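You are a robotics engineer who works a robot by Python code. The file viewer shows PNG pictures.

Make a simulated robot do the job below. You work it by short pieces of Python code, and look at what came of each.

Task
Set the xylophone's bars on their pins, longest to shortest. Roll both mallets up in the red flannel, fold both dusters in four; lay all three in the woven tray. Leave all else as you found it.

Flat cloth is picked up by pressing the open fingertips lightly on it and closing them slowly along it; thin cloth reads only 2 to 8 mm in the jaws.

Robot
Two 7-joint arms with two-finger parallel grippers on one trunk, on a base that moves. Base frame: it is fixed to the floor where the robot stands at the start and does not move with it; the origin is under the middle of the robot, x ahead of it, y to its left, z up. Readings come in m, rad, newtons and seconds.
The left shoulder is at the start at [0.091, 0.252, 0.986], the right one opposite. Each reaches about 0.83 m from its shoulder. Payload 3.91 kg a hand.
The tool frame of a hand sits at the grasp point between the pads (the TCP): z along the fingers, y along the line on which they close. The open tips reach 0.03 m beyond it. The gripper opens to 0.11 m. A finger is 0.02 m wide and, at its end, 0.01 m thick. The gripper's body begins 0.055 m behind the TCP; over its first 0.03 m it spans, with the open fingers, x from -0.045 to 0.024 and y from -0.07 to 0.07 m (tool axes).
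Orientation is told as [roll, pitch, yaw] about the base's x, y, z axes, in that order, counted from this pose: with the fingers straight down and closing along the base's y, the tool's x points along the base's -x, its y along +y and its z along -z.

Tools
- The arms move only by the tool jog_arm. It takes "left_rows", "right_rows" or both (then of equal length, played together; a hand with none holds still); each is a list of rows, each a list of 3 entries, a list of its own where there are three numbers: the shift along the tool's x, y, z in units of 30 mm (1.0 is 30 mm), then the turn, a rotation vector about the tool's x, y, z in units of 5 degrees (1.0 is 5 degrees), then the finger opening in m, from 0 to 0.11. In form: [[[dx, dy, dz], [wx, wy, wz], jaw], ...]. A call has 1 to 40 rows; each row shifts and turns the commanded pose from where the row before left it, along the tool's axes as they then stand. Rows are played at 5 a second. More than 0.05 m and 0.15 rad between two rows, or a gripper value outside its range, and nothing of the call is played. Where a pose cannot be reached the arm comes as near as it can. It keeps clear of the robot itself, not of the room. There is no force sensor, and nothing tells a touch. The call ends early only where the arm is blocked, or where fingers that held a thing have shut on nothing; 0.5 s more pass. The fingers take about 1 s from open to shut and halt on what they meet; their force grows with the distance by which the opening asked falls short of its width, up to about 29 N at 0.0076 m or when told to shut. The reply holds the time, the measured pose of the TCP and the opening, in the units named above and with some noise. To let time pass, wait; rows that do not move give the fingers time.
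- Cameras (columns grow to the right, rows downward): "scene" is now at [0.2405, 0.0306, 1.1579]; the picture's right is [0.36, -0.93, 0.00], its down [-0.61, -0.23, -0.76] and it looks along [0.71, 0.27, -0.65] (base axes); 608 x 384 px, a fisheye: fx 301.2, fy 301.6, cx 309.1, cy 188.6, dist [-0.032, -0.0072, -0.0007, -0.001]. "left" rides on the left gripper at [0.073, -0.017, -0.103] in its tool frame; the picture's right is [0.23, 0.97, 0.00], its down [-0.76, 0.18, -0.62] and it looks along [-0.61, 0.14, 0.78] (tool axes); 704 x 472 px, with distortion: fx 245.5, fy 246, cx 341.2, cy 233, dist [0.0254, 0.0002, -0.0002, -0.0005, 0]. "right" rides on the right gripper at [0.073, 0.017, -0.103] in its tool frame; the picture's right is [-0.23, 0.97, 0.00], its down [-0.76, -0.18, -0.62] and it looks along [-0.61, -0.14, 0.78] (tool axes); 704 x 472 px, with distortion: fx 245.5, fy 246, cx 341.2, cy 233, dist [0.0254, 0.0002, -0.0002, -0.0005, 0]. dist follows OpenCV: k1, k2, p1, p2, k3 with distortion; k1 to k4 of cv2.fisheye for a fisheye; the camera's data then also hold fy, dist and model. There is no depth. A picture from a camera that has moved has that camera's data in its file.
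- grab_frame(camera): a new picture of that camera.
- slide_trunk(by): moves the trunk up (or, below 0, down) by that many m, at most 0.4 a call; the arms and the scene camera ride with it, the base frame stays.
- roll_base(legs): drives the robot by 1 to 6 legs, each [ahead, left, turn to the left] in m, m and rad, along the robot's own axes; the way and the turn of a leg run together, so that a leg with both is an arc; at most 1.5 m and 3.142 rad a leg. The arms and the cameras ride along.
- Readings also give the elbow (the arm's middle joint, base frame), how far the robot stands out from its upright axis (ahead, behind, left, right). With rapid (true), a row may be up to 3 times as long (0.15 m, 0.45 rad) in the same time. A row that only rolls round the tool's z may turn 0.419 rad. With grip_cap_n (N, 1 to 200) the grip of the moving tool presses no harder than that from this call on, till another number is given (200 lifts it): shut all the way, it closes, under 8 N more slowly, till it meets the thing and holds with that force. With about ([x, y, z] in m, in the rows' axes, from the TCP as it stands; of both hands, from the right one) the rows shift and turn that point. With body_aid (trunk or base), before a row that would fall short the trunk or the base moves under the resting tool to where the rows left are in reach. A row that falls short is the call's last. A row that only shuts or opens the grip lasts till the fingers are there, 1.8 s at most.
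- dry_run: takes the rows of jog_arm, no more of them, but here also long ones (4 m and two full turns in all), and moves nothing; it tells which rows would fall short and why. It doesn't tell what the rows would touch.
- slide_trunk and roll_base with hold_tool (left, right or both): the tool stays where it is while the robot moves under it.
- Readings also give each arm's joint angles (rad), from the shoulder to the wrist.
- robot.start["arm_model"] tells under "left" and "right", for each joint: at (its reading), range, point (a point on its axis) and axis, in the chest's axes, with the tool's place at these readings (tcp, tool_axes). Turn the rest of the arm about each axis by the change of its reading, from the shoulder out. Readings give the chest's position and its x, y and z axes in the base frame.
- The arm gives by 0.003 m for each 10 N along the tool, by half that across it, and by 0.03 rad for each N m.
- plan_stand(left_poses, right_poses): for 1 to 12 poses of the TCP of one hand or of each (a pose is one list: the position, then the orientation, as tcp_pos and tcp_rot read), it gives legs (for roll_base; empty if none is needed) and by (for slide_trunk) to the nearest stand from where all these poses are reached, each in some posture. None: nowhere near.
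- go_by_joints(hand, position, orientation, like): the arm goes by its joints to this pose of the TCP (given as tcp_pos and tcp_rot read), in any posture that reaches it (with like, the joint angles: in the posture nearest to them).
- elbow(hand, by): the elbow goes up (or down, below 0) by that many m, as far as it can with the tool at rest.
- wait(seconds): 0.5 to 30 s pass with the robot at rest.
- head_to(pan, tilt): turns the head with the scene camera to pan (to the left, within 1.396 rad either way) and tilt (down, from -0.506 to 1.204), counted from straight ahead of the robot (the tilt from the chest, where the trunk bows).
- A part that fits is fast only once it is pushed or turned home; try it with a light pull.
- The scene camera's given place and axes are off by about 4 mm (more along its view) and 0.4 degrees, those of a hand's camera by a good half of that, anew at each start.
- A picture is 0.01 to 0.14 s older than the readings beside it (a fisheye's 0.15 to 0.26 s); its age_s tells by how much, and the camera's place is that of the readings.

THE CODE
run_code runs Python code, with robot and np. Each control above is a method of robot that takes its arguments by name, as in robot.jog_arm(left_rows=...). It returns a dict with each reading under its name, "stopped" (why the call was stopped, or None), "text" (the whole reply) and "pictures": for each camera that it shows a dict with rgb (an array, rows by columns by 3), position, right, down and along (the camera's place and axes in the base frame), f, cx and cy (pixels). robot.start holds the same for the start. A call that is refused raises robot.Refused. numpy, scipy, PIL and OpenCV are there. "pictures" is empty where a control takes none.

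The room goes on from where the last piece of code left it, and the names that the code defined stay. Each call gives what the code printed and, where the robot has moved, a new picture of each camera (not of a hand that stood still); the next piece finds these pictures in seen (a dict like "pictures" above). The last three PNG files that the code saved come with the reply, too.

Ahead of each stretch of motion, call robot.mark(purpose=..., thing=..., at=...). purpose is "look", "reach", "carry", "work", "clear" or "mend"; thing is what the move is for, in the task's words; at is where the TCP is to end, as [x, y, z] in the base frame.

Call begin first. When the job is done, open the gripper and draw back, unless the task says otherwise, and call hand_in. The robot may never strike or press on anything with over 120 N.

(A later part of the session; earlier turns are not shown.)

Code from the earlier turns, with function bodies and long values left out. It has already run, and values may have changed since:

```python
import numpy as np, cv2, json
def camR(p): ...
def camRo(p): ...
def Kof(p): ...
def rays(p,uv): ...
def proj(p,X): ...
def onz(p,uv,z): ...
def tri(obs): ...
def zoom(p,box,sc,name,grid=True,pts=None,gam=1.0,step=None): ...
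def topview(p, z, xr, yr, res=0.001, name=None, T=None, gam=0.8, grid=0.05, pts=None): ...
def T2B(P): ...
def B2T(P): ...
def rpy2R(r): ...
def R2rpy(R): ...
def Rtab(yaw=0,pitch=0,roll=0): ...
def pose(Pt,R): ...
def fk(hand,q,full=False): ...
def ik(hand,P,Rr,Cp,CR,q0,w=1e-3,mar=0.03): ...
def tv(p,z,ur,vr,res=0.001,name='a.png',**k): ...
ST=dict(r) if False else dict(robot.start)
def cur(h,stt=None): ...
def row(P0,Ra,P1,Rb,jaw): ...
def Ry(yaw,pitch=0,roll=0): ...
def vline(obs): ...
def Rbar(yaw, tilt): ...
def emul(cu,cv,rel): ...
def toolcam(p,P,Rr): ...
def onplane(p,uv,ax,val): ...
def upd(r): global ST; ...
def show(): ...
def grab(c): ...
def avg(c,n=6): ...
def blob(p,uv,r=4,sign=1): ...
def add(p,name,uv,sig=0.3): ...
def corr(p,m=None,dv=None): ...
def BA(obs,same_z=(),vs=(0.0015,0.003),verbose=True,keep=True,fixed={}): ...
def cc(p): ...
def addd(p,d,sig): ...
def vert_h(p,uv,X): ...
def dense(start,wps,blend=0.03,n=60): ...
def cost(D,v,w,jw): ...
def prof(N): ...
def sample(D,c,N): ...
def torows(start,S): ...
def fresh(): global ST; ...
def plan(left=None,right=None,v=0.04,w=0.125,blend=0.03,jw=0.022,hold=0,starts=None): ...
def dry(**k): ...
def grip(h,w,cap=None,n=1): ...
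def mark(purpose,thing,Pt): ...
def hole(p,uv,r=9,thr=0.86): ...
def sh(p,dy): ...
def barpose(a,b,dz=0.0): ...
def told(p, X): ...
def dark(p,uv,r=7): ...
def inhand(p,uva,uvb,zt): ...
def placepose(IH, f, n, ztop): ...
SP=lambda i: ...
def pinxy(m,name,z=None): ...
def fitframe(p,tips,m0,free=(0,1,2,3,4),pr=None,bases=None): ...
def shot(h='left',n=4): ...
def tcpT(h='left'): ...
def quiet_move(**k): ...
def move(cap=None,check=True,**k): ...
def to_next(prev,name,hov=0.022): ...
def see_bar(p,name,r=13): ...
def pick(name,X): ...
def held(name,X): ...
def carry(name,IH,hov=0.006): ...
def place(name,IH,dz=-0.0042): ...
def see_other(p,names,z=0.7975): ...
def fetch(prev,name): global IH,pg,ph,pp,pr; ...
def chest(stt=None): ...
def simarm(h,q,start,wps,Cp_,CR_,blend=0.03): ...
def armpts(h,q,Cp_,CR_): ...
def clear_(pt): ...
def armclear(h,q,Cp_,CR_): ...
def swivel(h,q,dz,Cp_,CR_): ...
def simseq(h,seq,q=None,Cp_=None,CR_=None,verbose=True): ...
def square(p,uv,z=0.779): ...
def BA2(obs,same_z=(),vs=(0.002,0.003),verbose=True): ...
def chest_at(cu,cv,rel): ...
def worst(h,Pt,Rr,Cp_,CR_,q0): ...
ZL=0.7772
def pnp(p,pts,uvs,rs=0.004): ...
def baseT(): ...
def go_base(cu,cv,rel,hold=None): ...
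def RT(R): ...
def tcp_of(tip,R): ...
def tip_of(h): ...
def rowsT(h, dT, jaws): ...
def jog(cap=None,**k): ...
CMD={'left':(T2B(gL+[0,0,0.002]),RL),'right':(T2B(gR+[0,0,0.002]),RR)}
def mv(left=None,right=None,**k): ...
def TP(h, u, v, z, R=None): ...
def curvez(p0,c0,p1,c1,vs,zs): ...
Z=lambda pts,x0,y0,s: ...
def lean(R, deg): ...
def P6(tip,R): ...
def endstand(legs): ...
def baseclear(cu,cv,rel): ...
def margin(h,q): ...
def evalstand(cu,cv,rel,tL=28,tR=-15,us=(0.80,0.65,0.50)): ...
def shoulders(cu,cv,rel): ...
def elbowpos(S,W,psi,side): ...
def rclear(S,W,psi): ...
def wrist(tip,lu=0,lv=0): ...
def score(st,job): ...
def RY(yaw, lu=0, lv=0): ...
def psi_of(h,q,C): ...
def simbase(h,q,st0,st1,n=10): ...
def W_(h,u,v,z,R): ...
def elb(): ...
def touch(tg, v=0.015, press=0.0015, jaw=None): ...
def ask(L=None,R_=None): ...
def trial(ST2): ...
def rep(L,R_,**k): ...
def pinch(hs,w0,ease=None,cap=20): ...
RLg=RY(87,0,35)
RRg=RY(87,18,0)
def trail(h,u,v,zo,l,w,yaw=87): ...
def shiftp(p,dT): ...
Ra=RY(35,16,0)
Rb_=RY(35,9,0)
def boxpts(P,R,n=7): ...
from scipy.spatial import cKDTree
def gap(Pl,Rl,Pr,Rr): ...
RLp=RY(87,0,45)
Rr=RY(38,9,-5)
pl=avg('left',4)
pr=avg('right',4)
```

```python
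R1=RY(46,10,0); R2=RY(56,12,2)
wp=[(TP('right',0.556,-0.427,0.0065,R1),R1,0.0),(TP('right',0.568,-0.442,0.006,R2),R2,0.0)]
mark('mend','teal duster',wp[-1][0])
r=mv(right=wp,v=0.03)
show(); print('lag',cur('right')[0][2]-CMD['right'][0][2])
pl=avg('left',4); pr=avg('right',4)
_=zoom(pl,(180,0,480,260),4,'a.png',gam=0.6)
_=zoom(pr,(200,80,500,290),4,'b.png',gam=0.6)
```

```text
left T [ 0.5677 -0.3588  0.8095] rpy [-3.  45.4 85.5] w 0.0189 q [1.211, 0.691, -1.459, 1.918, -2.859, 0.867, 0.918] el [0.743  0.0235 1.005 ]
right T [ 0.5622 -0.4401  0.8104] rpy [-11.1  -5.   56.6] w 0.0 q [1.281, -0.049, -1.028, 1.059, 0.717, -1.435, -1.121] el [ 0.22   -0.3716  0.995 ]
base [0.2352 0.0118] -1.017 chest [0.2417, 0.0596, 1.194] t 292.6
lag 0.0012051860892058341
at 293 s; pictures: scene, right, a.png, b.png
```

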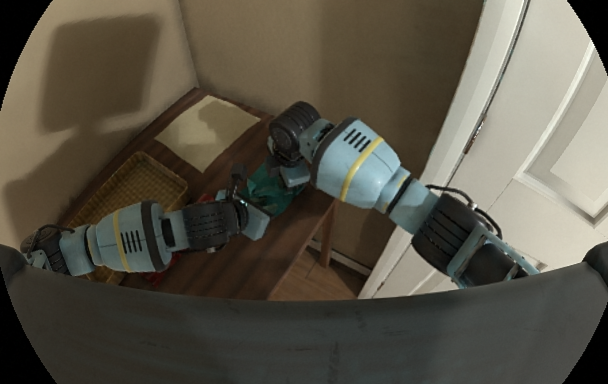

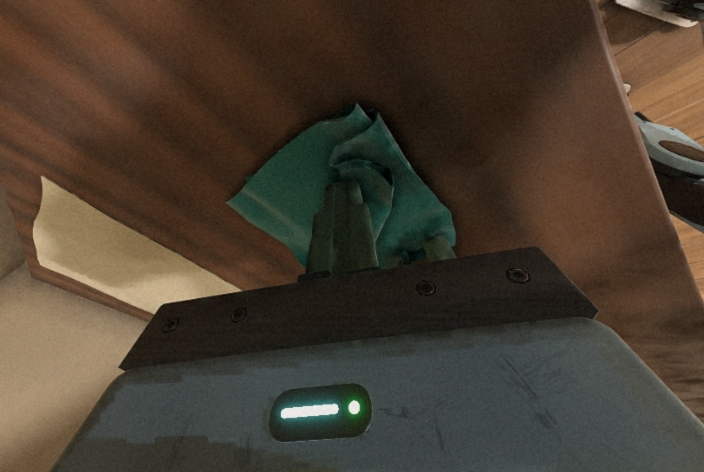

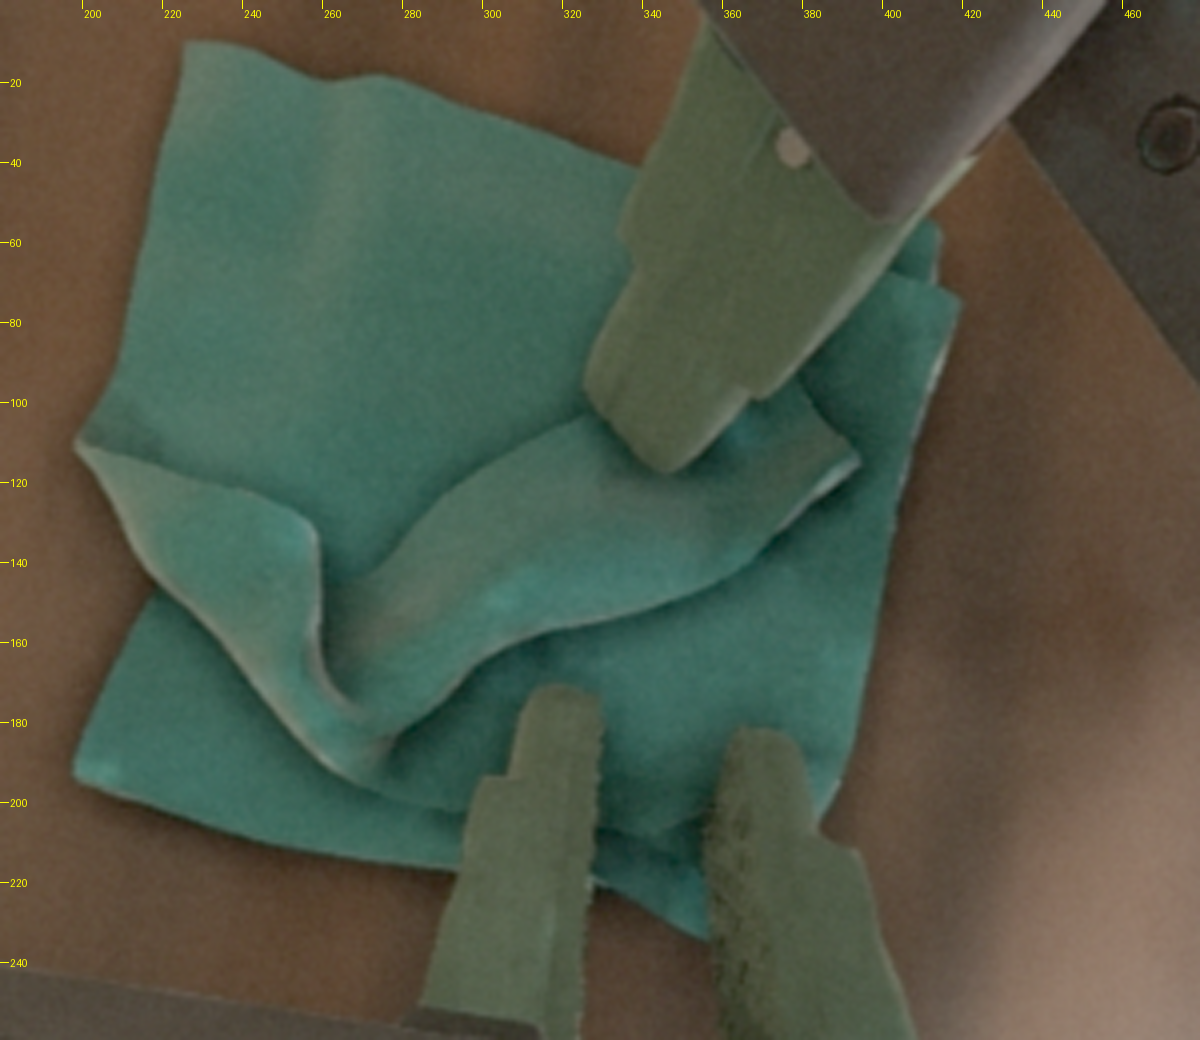

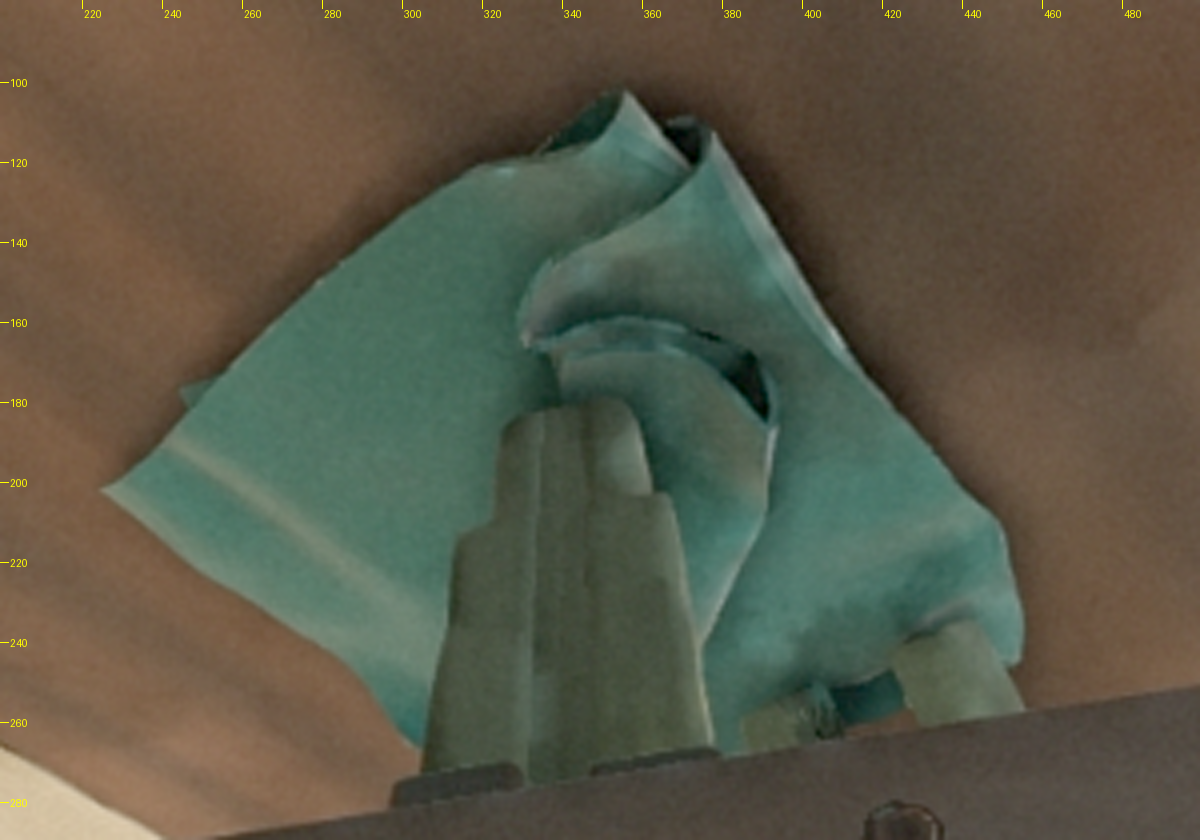

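```python
R1=RY(72,15,1); R2=RY(86,19,0)
wp=[(TP('right',0.592,-0.453,0.0062,R1),R1,0.0),(TP('right',0.620,-0.456,0.0058,R2),R2,0.0)]
mark('mend','teal duster',wp[-1][0])
r=mv(right=wp,v=0.03)
show(); print('lag',cur('right')[0][2]-CMD['right'][0][2])
pl=avg('left',4); pr=avg('right',4)
_=zoom(pl,(180,0,480,260),4,'a.png',gam=0.6)
_=zoom(pr,(240,80,560,290),4,'b.png',gam=0.6)
```

```text
left T [ 0.5678 -0.3588  0.8095] rpy [-3.  45.4 85.5] w 0.0189 q [1.211, 0.691, -1.459, 1.918, -2.859, 0.867, 0.918] el [0.743  0.0235 1.005 ]
right T [ 0.6113 -0.4555  0.8089] rpy [-18.7  -1.2  86.2] w 0.0 q [1.377, -0.162, -1.047, 0.749, 0.841, -1.204, -1.763] el [ 0.2587 -0.3616  1.0249]
base [0.2352 0.0118] -1.017 chest [0.2418, 0.0597, 1.194] t 294.2
lag 0.0008597743777404299
at 294 s; pictures: scene, right, a.png, b.png
```

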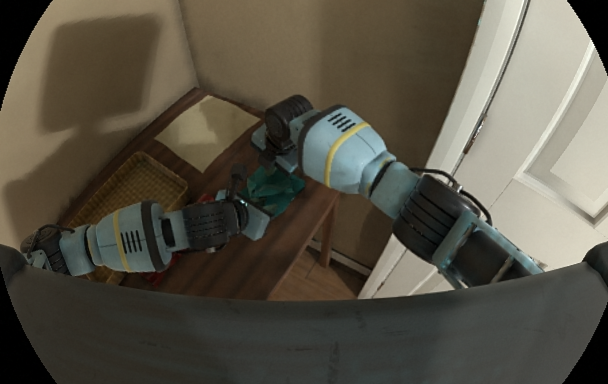

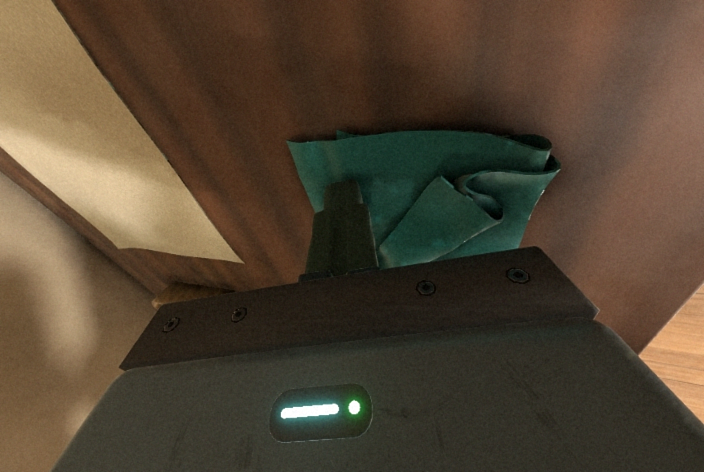

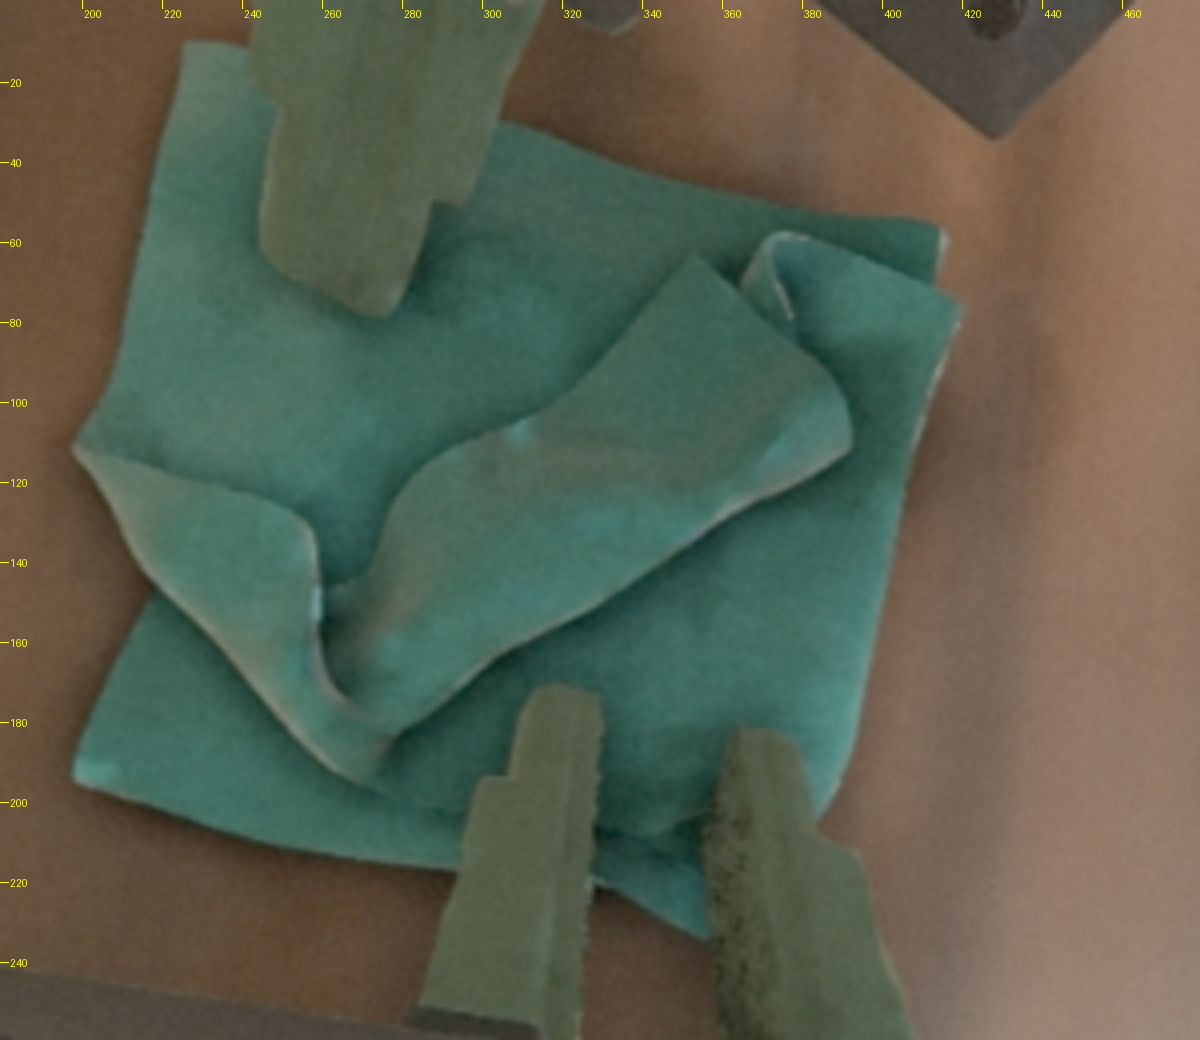

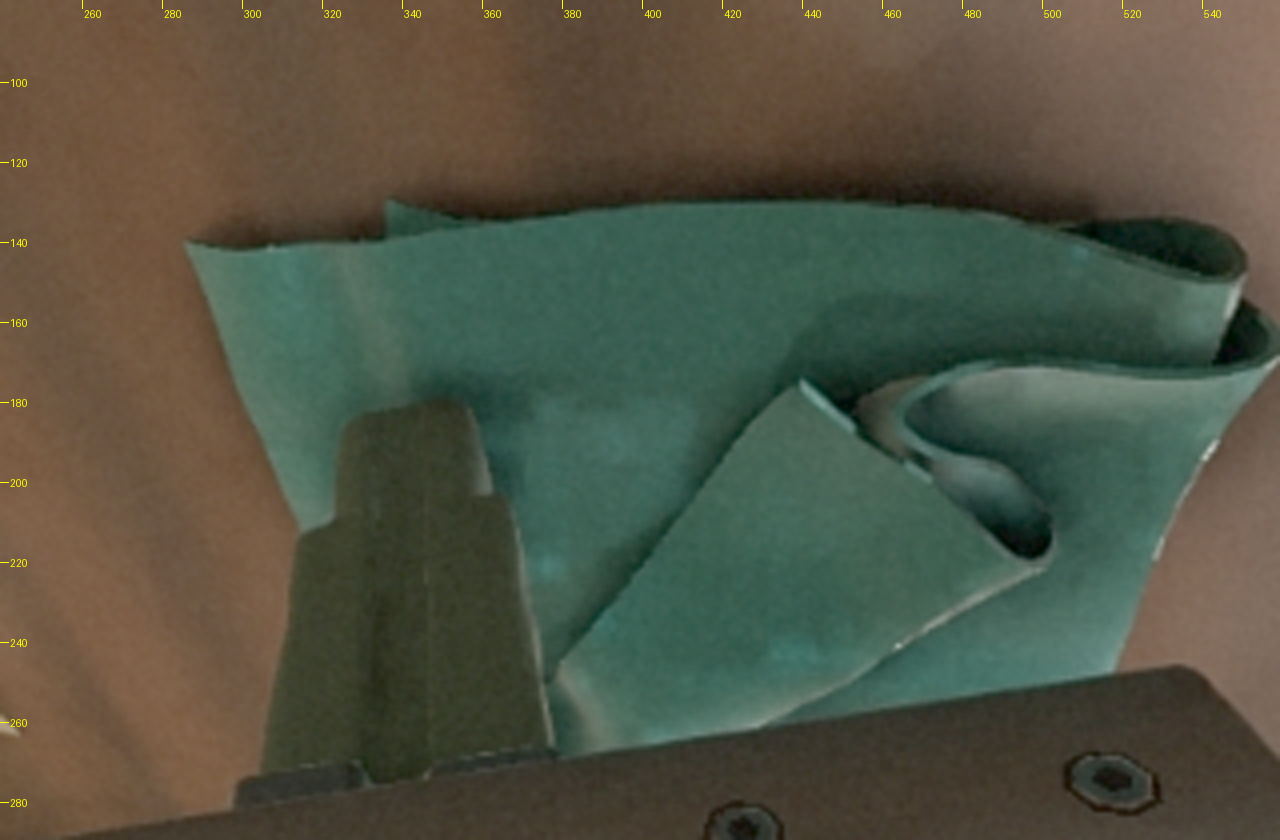

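```python
for z in (0.008,0.013,0.018):
    print(z,'R',B2T(onz(pr,np.array([[440,174],[500,220],[380,245],[430,260],[286,140],[336,130]],float),0.774+z))[:,:2].round(3).tolist())
    print(z,'L',B2T(onz(pl,np.array([[353,63],[392,110],[315,102],[330,150],[225,10],[258,133],[198,110],[270,196],[198,193]],float),ZL+z))[:,:2].round(3).tolist())
_=tv(pl,ZL+0.010,(0.48,0.70),(-0.55,-0.33),res=0.00025,name='c.png')
```

```text
0.008 R [[0.564, -0.463], [0.537, -0.432], [0.604, -0.414], [0.573, -0.4], [0.641, -0.494], [0.611, -0.493]]
0.008 L [[0.57, -0.47], [0.54, -0.443], [0.591, -0.438], [0.577, -0.408], [0.653, -0.485], [0.622, -0.411], [0.658, -0.418], [0.609, -0.373], [0.649, -0.368]]
0.013 R [[0.564, -0.465], [0.538, -0.436], [0.602, -0.419], [0.572, -0.406], [0.638, -0.495], [0.608, -0.495]]
0.013 L [[0.57, -0.465], [0.542, -0.439], [0.591, -0.434], [0.578, -0.406], [0.651, -0.48], [0.621, -0.408], [0.655, -0.415], [0.608, -0.372], [0.647, -0.367]]
0.018 R [[0.563, -0.468], [0.538, -0.44], [0.6, -0.423], [0.572, -0.411], [0.634, -0.497], [0.606, -0.496]]
0.018 L [[0.571, -0.461], [0.543, -0.436], [0.59, -0.431], [0.578, -0.403], [0.648, -0.475], [0.619, -0.406], [0.653, -0.412], [0.607, -0.371], [0.644, -0.366]]
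at 294 s; pictures: c.png
```

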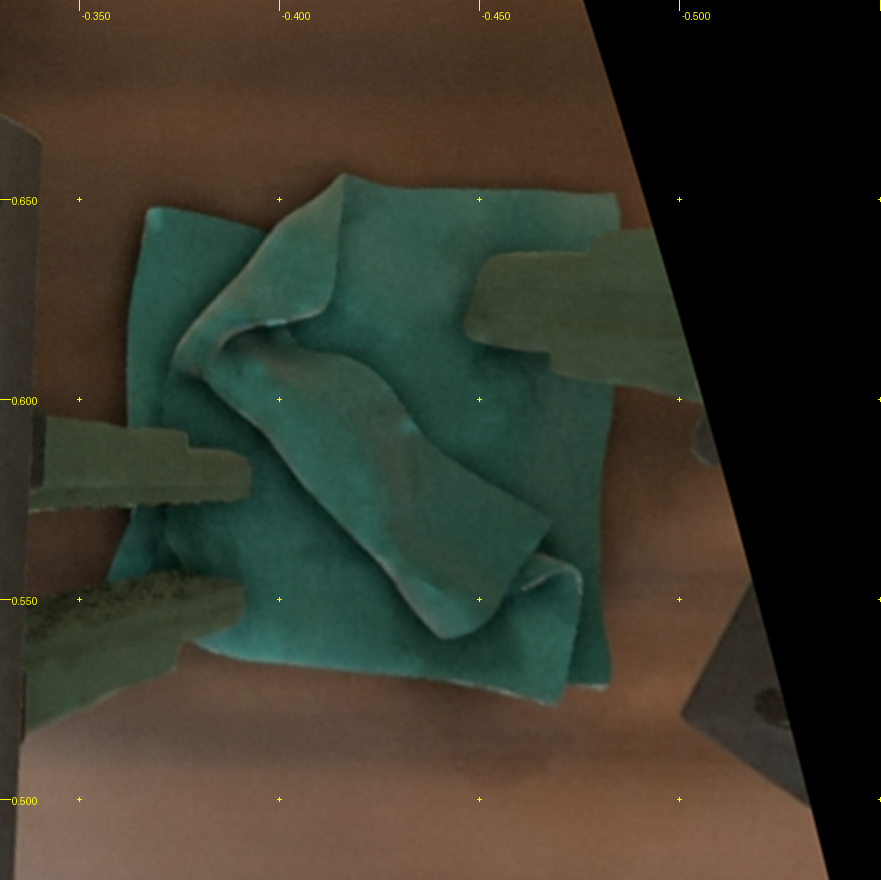

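```python
R0=RY(52,5,0); R1=RY(66,11,0)
wp=[(TP('right',0.615,-0.454,0.032,RY(80,17,0)),RY(80,17,0),0.0),(TP('right',0.562,-0.446,0.034,R0),R0,0.0),(TP('right',0.562,-0.446,0.0055,R0),R0,0.0)]
mark('mend','teal duster',TP('right',0.592,-0.452,0.006,R1))
r=mv(right=wp,v=0.04,blend=0.01)
print('lag',cur('right')[0][2]-CMD['right'][0][2])
p0=avg('right',3); _=zoom(p0,(240,100,460,290),4,'c.png',gam=0.6)
r=mv(right=[(TP('right',0.592,-0.452,0.006,R1),R1,0.0)],v=0.03)
show(); print('lag',cur('right')[0][2]-CMD['right'][0][2])
pl=avg('left',4); pr=avg('right',4)
_=zoom(pl,(180,0,480,260),4,'a.png',gam=0.6)
_=zoom(pr,(240,80,560,290),4,'b.png',gam=0.6)
```

```text
lag 0.000149625927466146
left T [ 0.5677 -0.3589  0.8095] rpy [-3.  45.4 85.5] w 0.0189 q [1.21, 0.691, -1.459, 1.918, -2.861, 0.867, 0.918] el [0.743  0.0235 1.005 ]
right T [ 0.5859 -0.4548  0.8095] rpy [-11.5   4.7 135. ] w 0.0 q [1.431, -0.152, -1.108, 0.695, 0.988, -1.321, -2.655] el [ 0.2605 -0.3694  1.039 ]
base [0.2352 0.0118] -1.017 chest [0.2416, 0.0596, 1.1942] t 302.2
lag 0.0003538274595071833
at 302 s; pictures: scene, right, c.png, a.png, b.png
```

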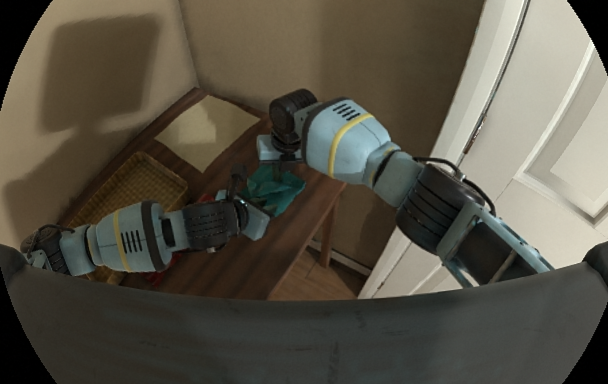

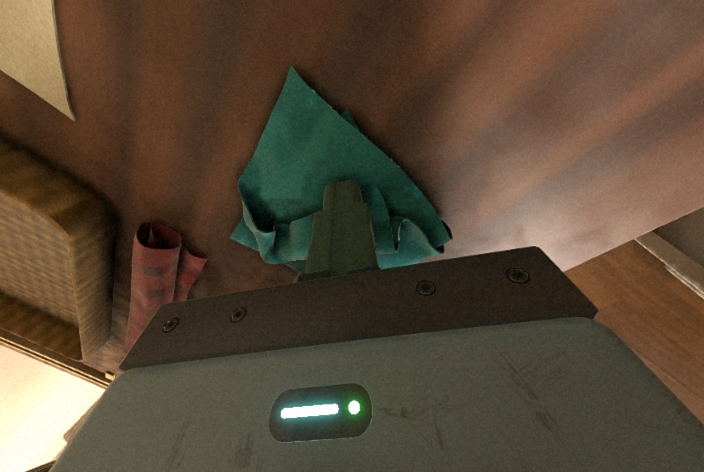

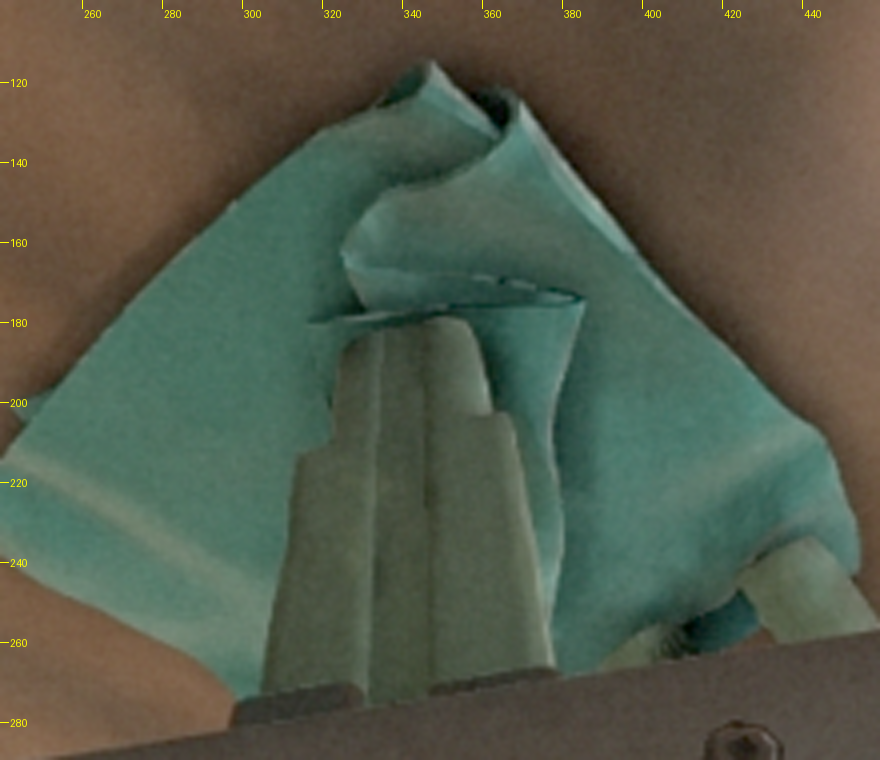

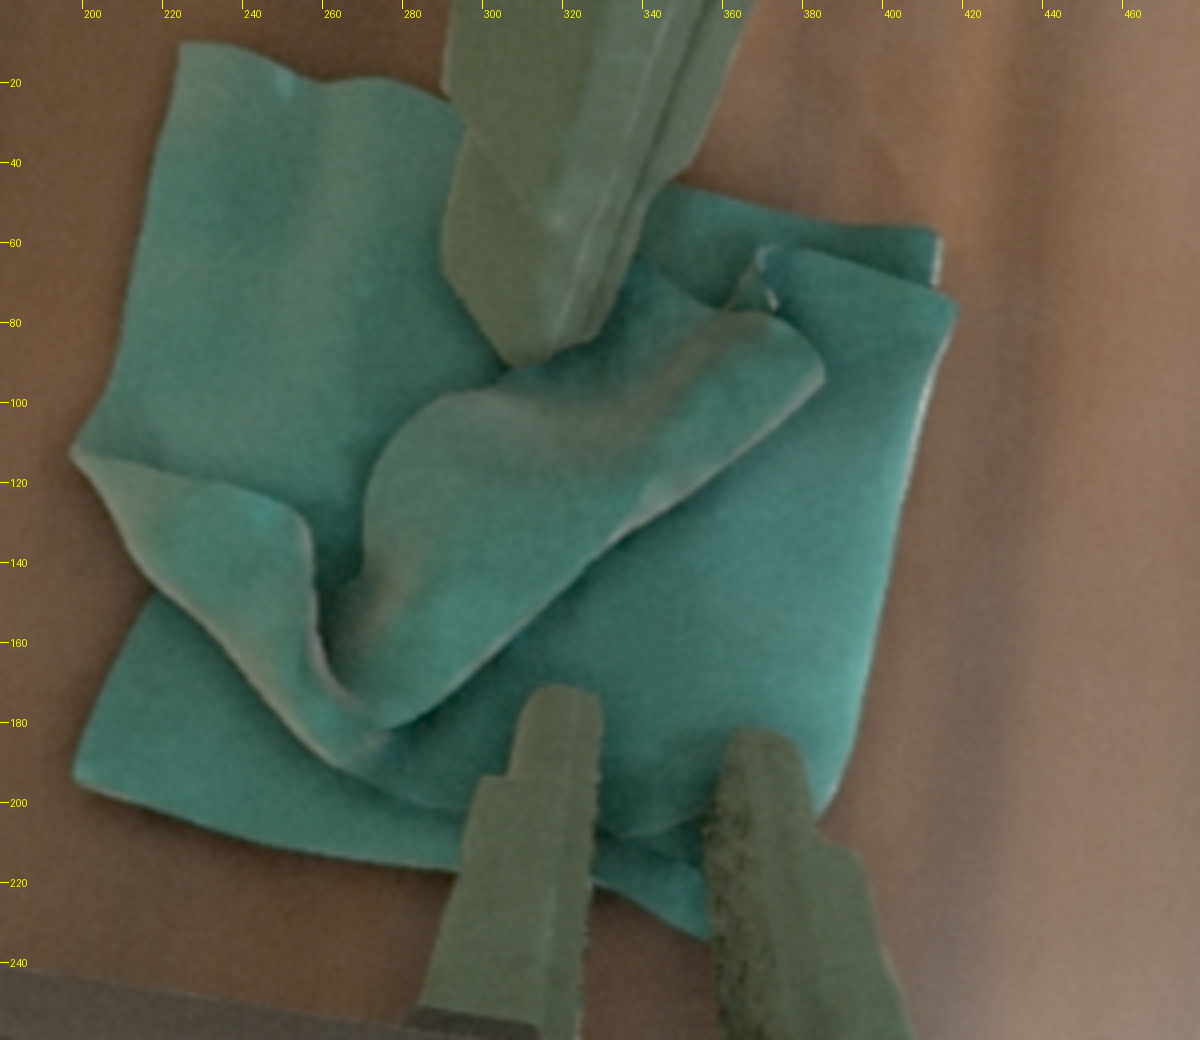

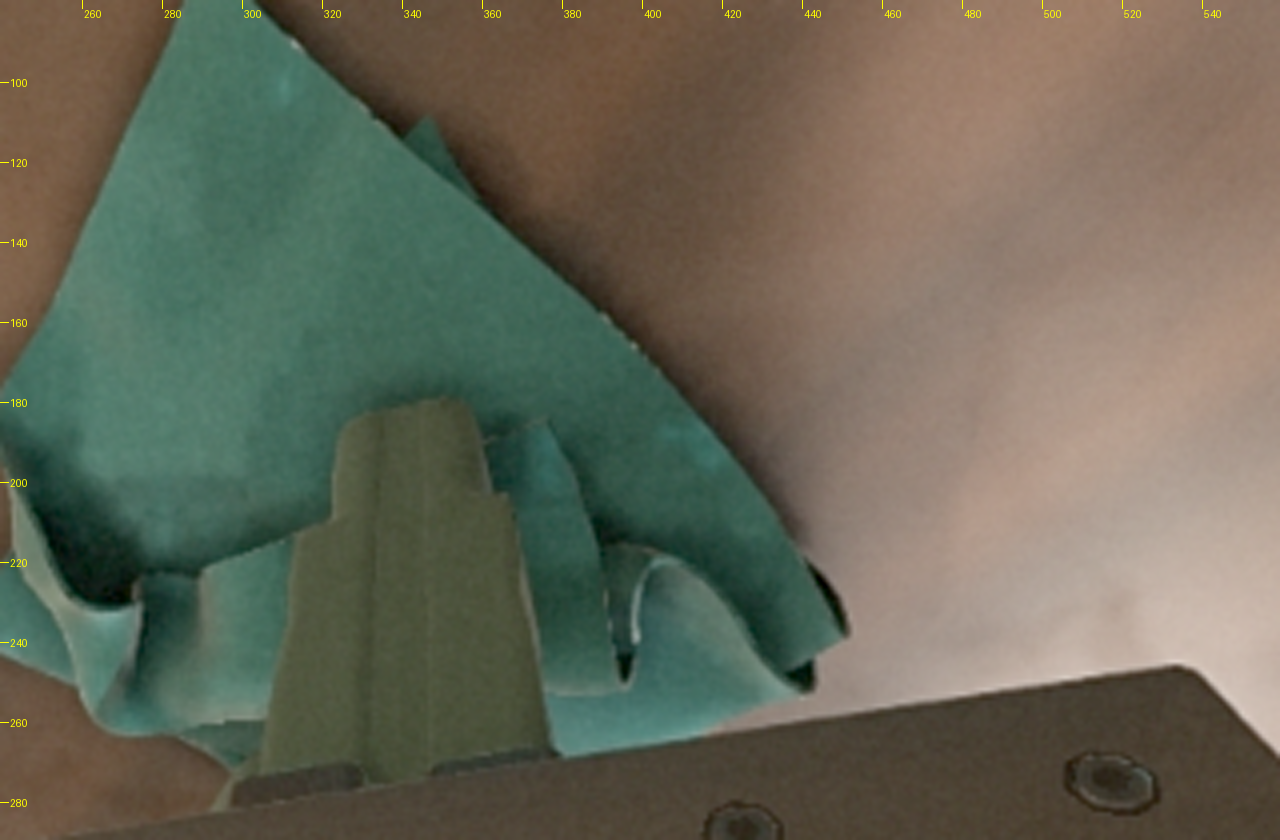

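```python
import types
used=set()
for k,f in list(globals().items()):
    if isinstance(f,types.FunctionType) and f.__globals__ is globals():
        def names(co):
            s=set(co.co_names)
            for c_ in co.co_consts:
                if isinstance(c_,types.CodeType): s|=names(c_)
            return s
        for nme in names(f.__code__):
            if nme in globals() and not isinstance(globals()[nme],(types.FunctionType,types.ModuleType,type)): used.add((nme,k))
from collections import defaultdict
dd=defaultdict(list)
for a_,b_ in used: dd[a_].append(b_)
print(dict(dd))
```

```text
{'Rt': ['RY', 'Rtab', 'B2T', 'RT', 'placepose', 'shiftp', 'show', 'rowsT', 'lean', 'T2B'], 'L1': ['elbowpos'], 'ph': ['fetch'], 'ST': ['cur', 'evalstand', 'show', 'place', 'fetch', 'baseT', 'pinch', '_upd', 'simseq', 'chest', 'upd', 'trial', 'elb', 'fresh'], 'CMD': ['pinch', 'touch', 'mv'], 'FM': ['carry', 'place'], 'R0': ['Rtab', 'R2rpy', 'Ry', 'rpy2R'], 'CL': ['TP'], 'TH': ['show', 'baseT', 'emul', 'chest_at'], 'robot': ['grab', 'dry', 'go_base', 'grip', 'mark', 'ask', 'move', 'fresh', 'jog'], 'PINS': ['carry', 'place'], 'Cp2': ['chest_at'], 'CR': ['TP'], 'BN': ['place', 'see_bar', 'held', 'carry'], 'JAW': ['grip', 'plan', 'move', 'jog'], 'TIP': ['TP', 'tcp_of', 'tip_of'], 'CR2': ['chest_at'], 'AM': ['ik', 'margin', 'fk'], 'IH': ['fetch'], 'RL': ['TP'], 'PT': ['see_bar', 'to_next', 'fetch'], 'OBS': ['add'], 'pr': ['fetch'], 'L2': ['elbowpos'], 'MOUNT': ['BA2', 'corr', 'BA'], 'bx': ['chest_at'], 'pp': ['fetch'], 'TILT': ['barpose'], 'FZ': ['BA2'], 'OFFY': ['barpose'], 'x': ['BA2', 'fitframe', 'BA', 'pnp'], 'by': ['chest_at'], 'RR': ['TP'], 'pg': ['fetch'], 'ZB': ['see_bar'], 'FING': ['BA2'], 'bh': ['chest_at']}
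at 302 s; pictures: none, as the robot has not moved
```

```python
print(R0.round(3)); print(R1.round(3)); print(cur('right')[1].round(3)); print(ST['right_tcp_rot'],ST['left_tcp_rot'])
R0=np.diag([-1.,1.,-1.])
print(np.abs(RY(87,0,35)-RLg).max(), np.abs(RY(87,18,0)-RRg).max())
show(); print(tip_of('right'))
```

```text
[[-0.353 -0.932  0.083]
 [-0.934  0.356  0.026]
 [-0.054 -0.069 -0.996]]
[[ 0.883 -0.439  0.166]
 [-0.462 -0.875  0.142]
 [ 0.083 -0.202 -0.976]]
[[ 0.733  0.676  0.079]
 [ 0.661 -0.735  0.155]
 [ 0.162 -0.062 -0.985]]
[-0.201, 0.082, 2.657] [-0.052, 0.792, 1.792]
0.0 0.0
left T [ 0.5677 -0.3589  0.8095] rpy [-3.  45.4 85.5] w 0.0189 q [1.21, 0.691, -1.459, 1.918, -2.861, 0.867, 0.918] el [0.743  0.0235 1.005 ]
right T [ 0.5859 -0.4548  0.8095] rpy [-11.5   4.7 135. ] w 0.0 q [1.431, -0.152, -1.108, 0.695, 0.988, -1.321, -2.655] el [ 0.2605 -0.3694  1.039 ]
base [0.2352 0.0118] -1.017 chest [0.2416, 0.0596, 1.1942] t 302.2
[ 0.5917 -0.4523  0.7804]
at 302 s; pictures: none, as the robot has not moved
```

```python
pl=avg('left',4); pr=avg('right',4)
for z in (0.008,0.013):
    print(z,'R',B2T(onz(pr,np.array([[376,184],[396,250],[360,190],[312,215],[289,222]],float),0.774+z))[:,:2].round(3).tolist())
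    print(z,'L',B2T(onz(pl,np.array([[338,62],[385,93],[300,96],[330,135]],float),ZL+z))[:,:2].round(3).tolist())
_=tv(pl,ZL+0.010,(0.48,0.70),(-0.55,-0.33),res=0.00025,name='c.png')
```

```text
0.008 R [[0.579, -0.472], [0.54, -0.442], [0.584, -0.463], [0.599, -0.428], [0.609, -0.412]]
0.008 L [[0.58, -0.468], [0.546, -0.454], [0.601, -0.44], [0.579, -0.418]]
0.013 R [[0.58, -0.474], [0.542, -0.445], [0.585, -0.465], [0.599, -0.432], [0.609, -0.416]]
0.013 L [[0.58, -0.464], [0.547, -0.45], [0.6, -0.436], [0.579, -0.415]]
at 302 s; pictures: c.png
```

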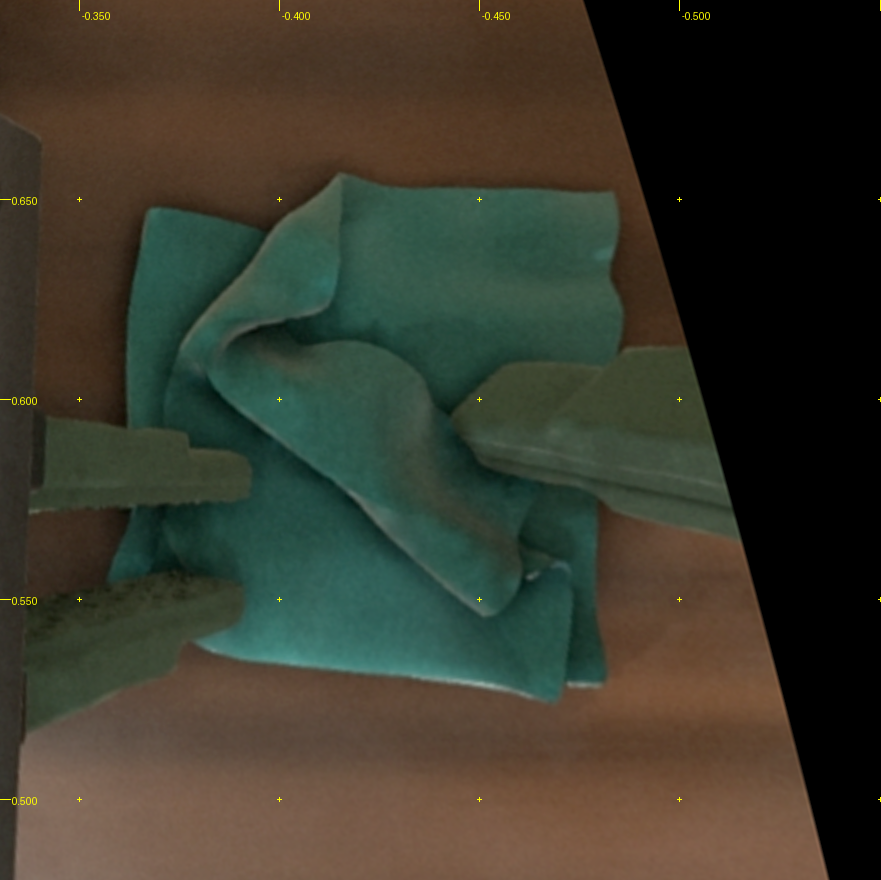

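```python
Rs1=RY(135,14,0); Rs2=RY(135,18,0)
wp=[(TP('right',0.598,-0.4525,0.0055,Rs1),Rs1,0.0),(TP('right',0.620,-0.454,0.0058,Rs2),Rs2,0.0)]
mark('mend','teal duster',wp[-1][0])
r=mv(right=wp,v=0.025)
show(); print('lag',cur('right')[0][2]-CMD['right'][0][2])
pl=avg('left',4); pr=avg('right',4)
_=tv(pl,ZL+0.010,(0.48,0.70),(-0.55,-0.33),res=0.00025,name='a.png')
_=zoom(pr,(220,60,520,290),4,'b.png',gam=0.6)
```

```text
left T [ 0.5677 -0.3588  0.8095] rpy [-3.  45.4 85.5] w 0.0189 q [1.21, 0.691, -1.459, 1.918, -2.859, 0.867, 0.918] el [0.743  0.0235 1.005 ]
right T [ 0.6108 -0.4536  0.8085] rpy [-12.9  12.8 133.5] w 0.0 q [1.407, -0.155, -1.126, 0.74, 0.909, -1.189, -2.592] el [ 0.2598 -0.3651  1.0319]
base [0.2352 0.0118] -1.017 chest [0.2417, 0.0597, 1.1942] t 303.2
lag 0.00029474374500448874
at 303 s; pictures: scene, right, a.png, b.png
```

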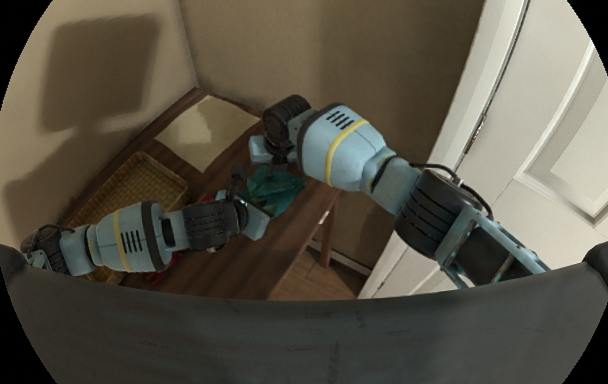

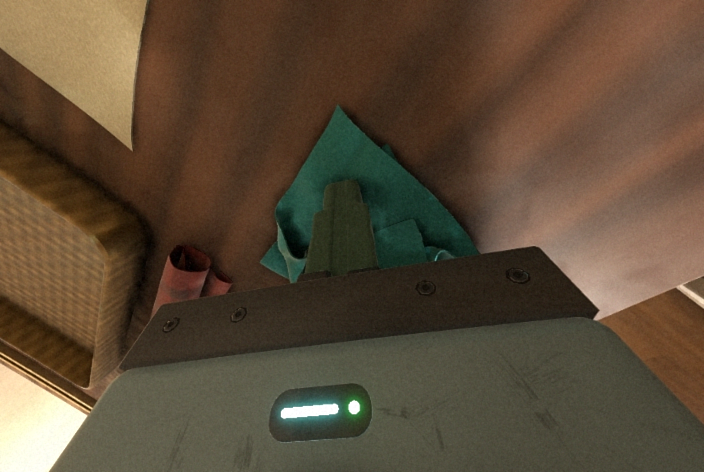

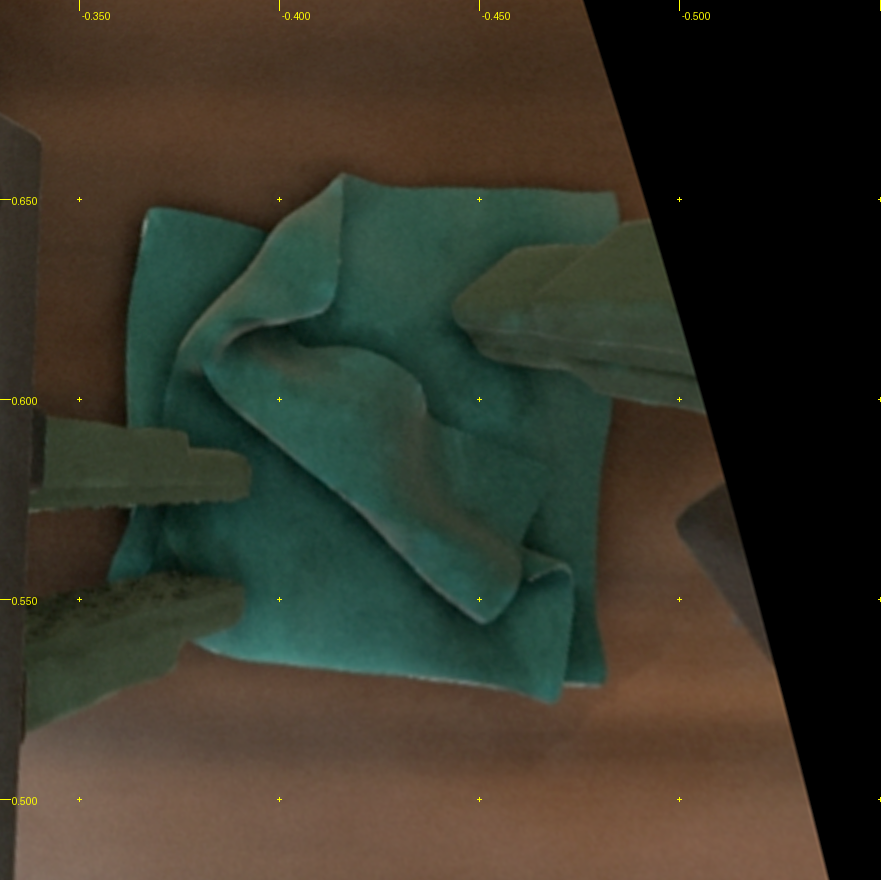

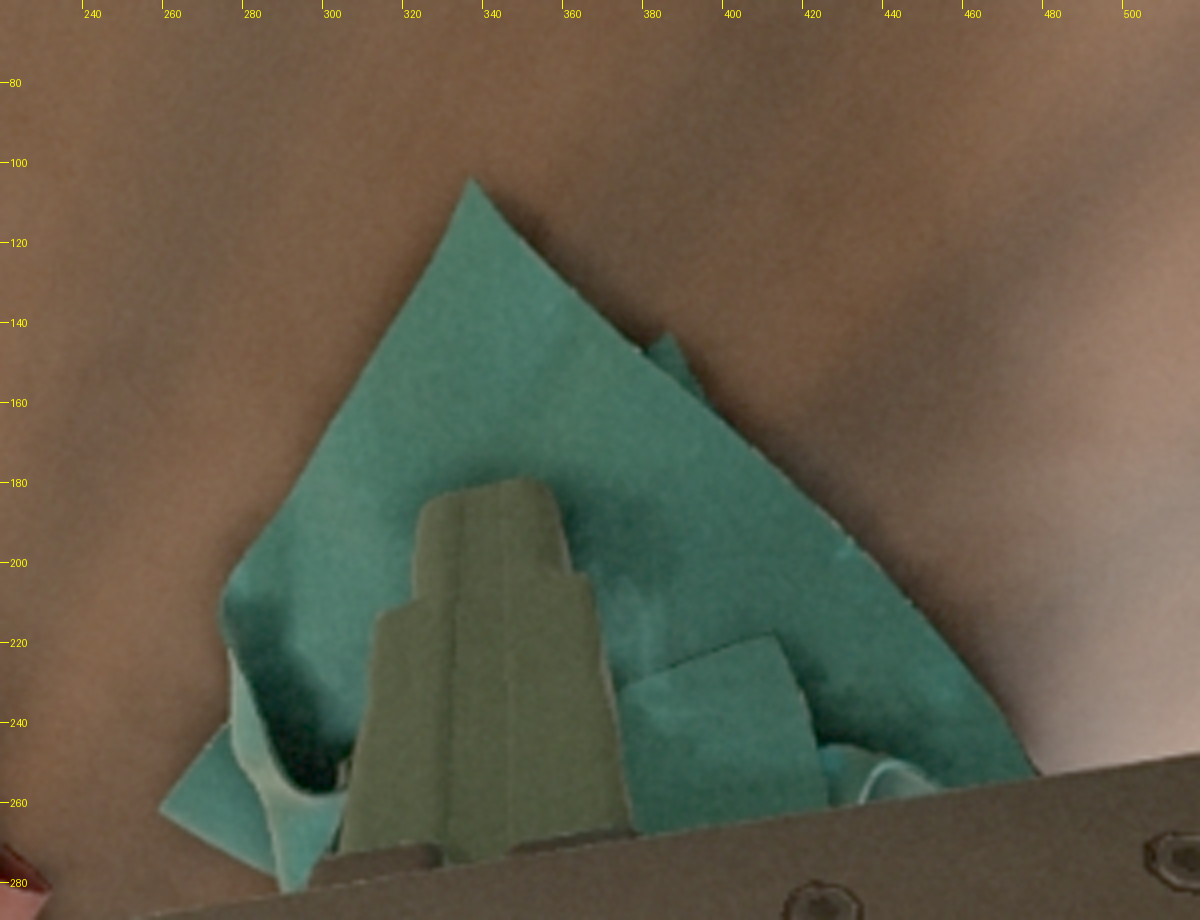

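```python
Rs0=RY(72,8,0); Rm_=RY(115,15,0)
wp=[(TP('right',0.612,-0.454,0.03,Rm_),Rm_,0.0),(TP('right',0.5755,-0.4515,0.032,Rs0),Rs0,0.0),(TP('right',0.5755,-0.4515,0.012,Rs0),Rs0,0.0)]
mark('mend','teal duster',TP('right',0.5755,-0.4515,0.003,Rs0))
r=mv(right=wp,v=0.05,w=0.14,blend=0.01)
lag0=cur('right')[0][2]-CMD['right'][0][2]; print('free lag',lag0)
lag=touch({'right':(0.5755,-0.4515,0.0025,Rs0)},v=0.015)
show()
pl=avg('left',4); pr=avg('right',4)
_=tv(pl,ZL+0.008,(0.48,0.70),(-0.55,-0.33),res=0.00025,name='a.png')
_=zoom(pr,(240,90,480,290),4,'b.png',gam=0.6)
```

```text
free lag -7.37605178987577e-05
lag {'right': np.float64(0.7)}
left T [ 0.5677 -0.3588  0.8095] rpy [-3.  45.4 85.5] w 0.0189 q [1.21, 0.691, -1.459, 1.916, -2.861, 0.866, 0.918] el [0.743  0.0235 1.005 ]
right T [ 0.5715 -0.4507  0.8068] rpy [-7.7 -2.5 72.3] w 0.0 q [1.36, -0.133, -1.044, 0.831, 0.785, -1.422, -1.477] el [ 0.2494 -0.365   1.02  ]
base [0.2352 0.0118] -1.017 chest [0.2415, 0.0597, 1.1944] t 306.7
at 307 s; pictures: scene, right, a.png, b.png
```

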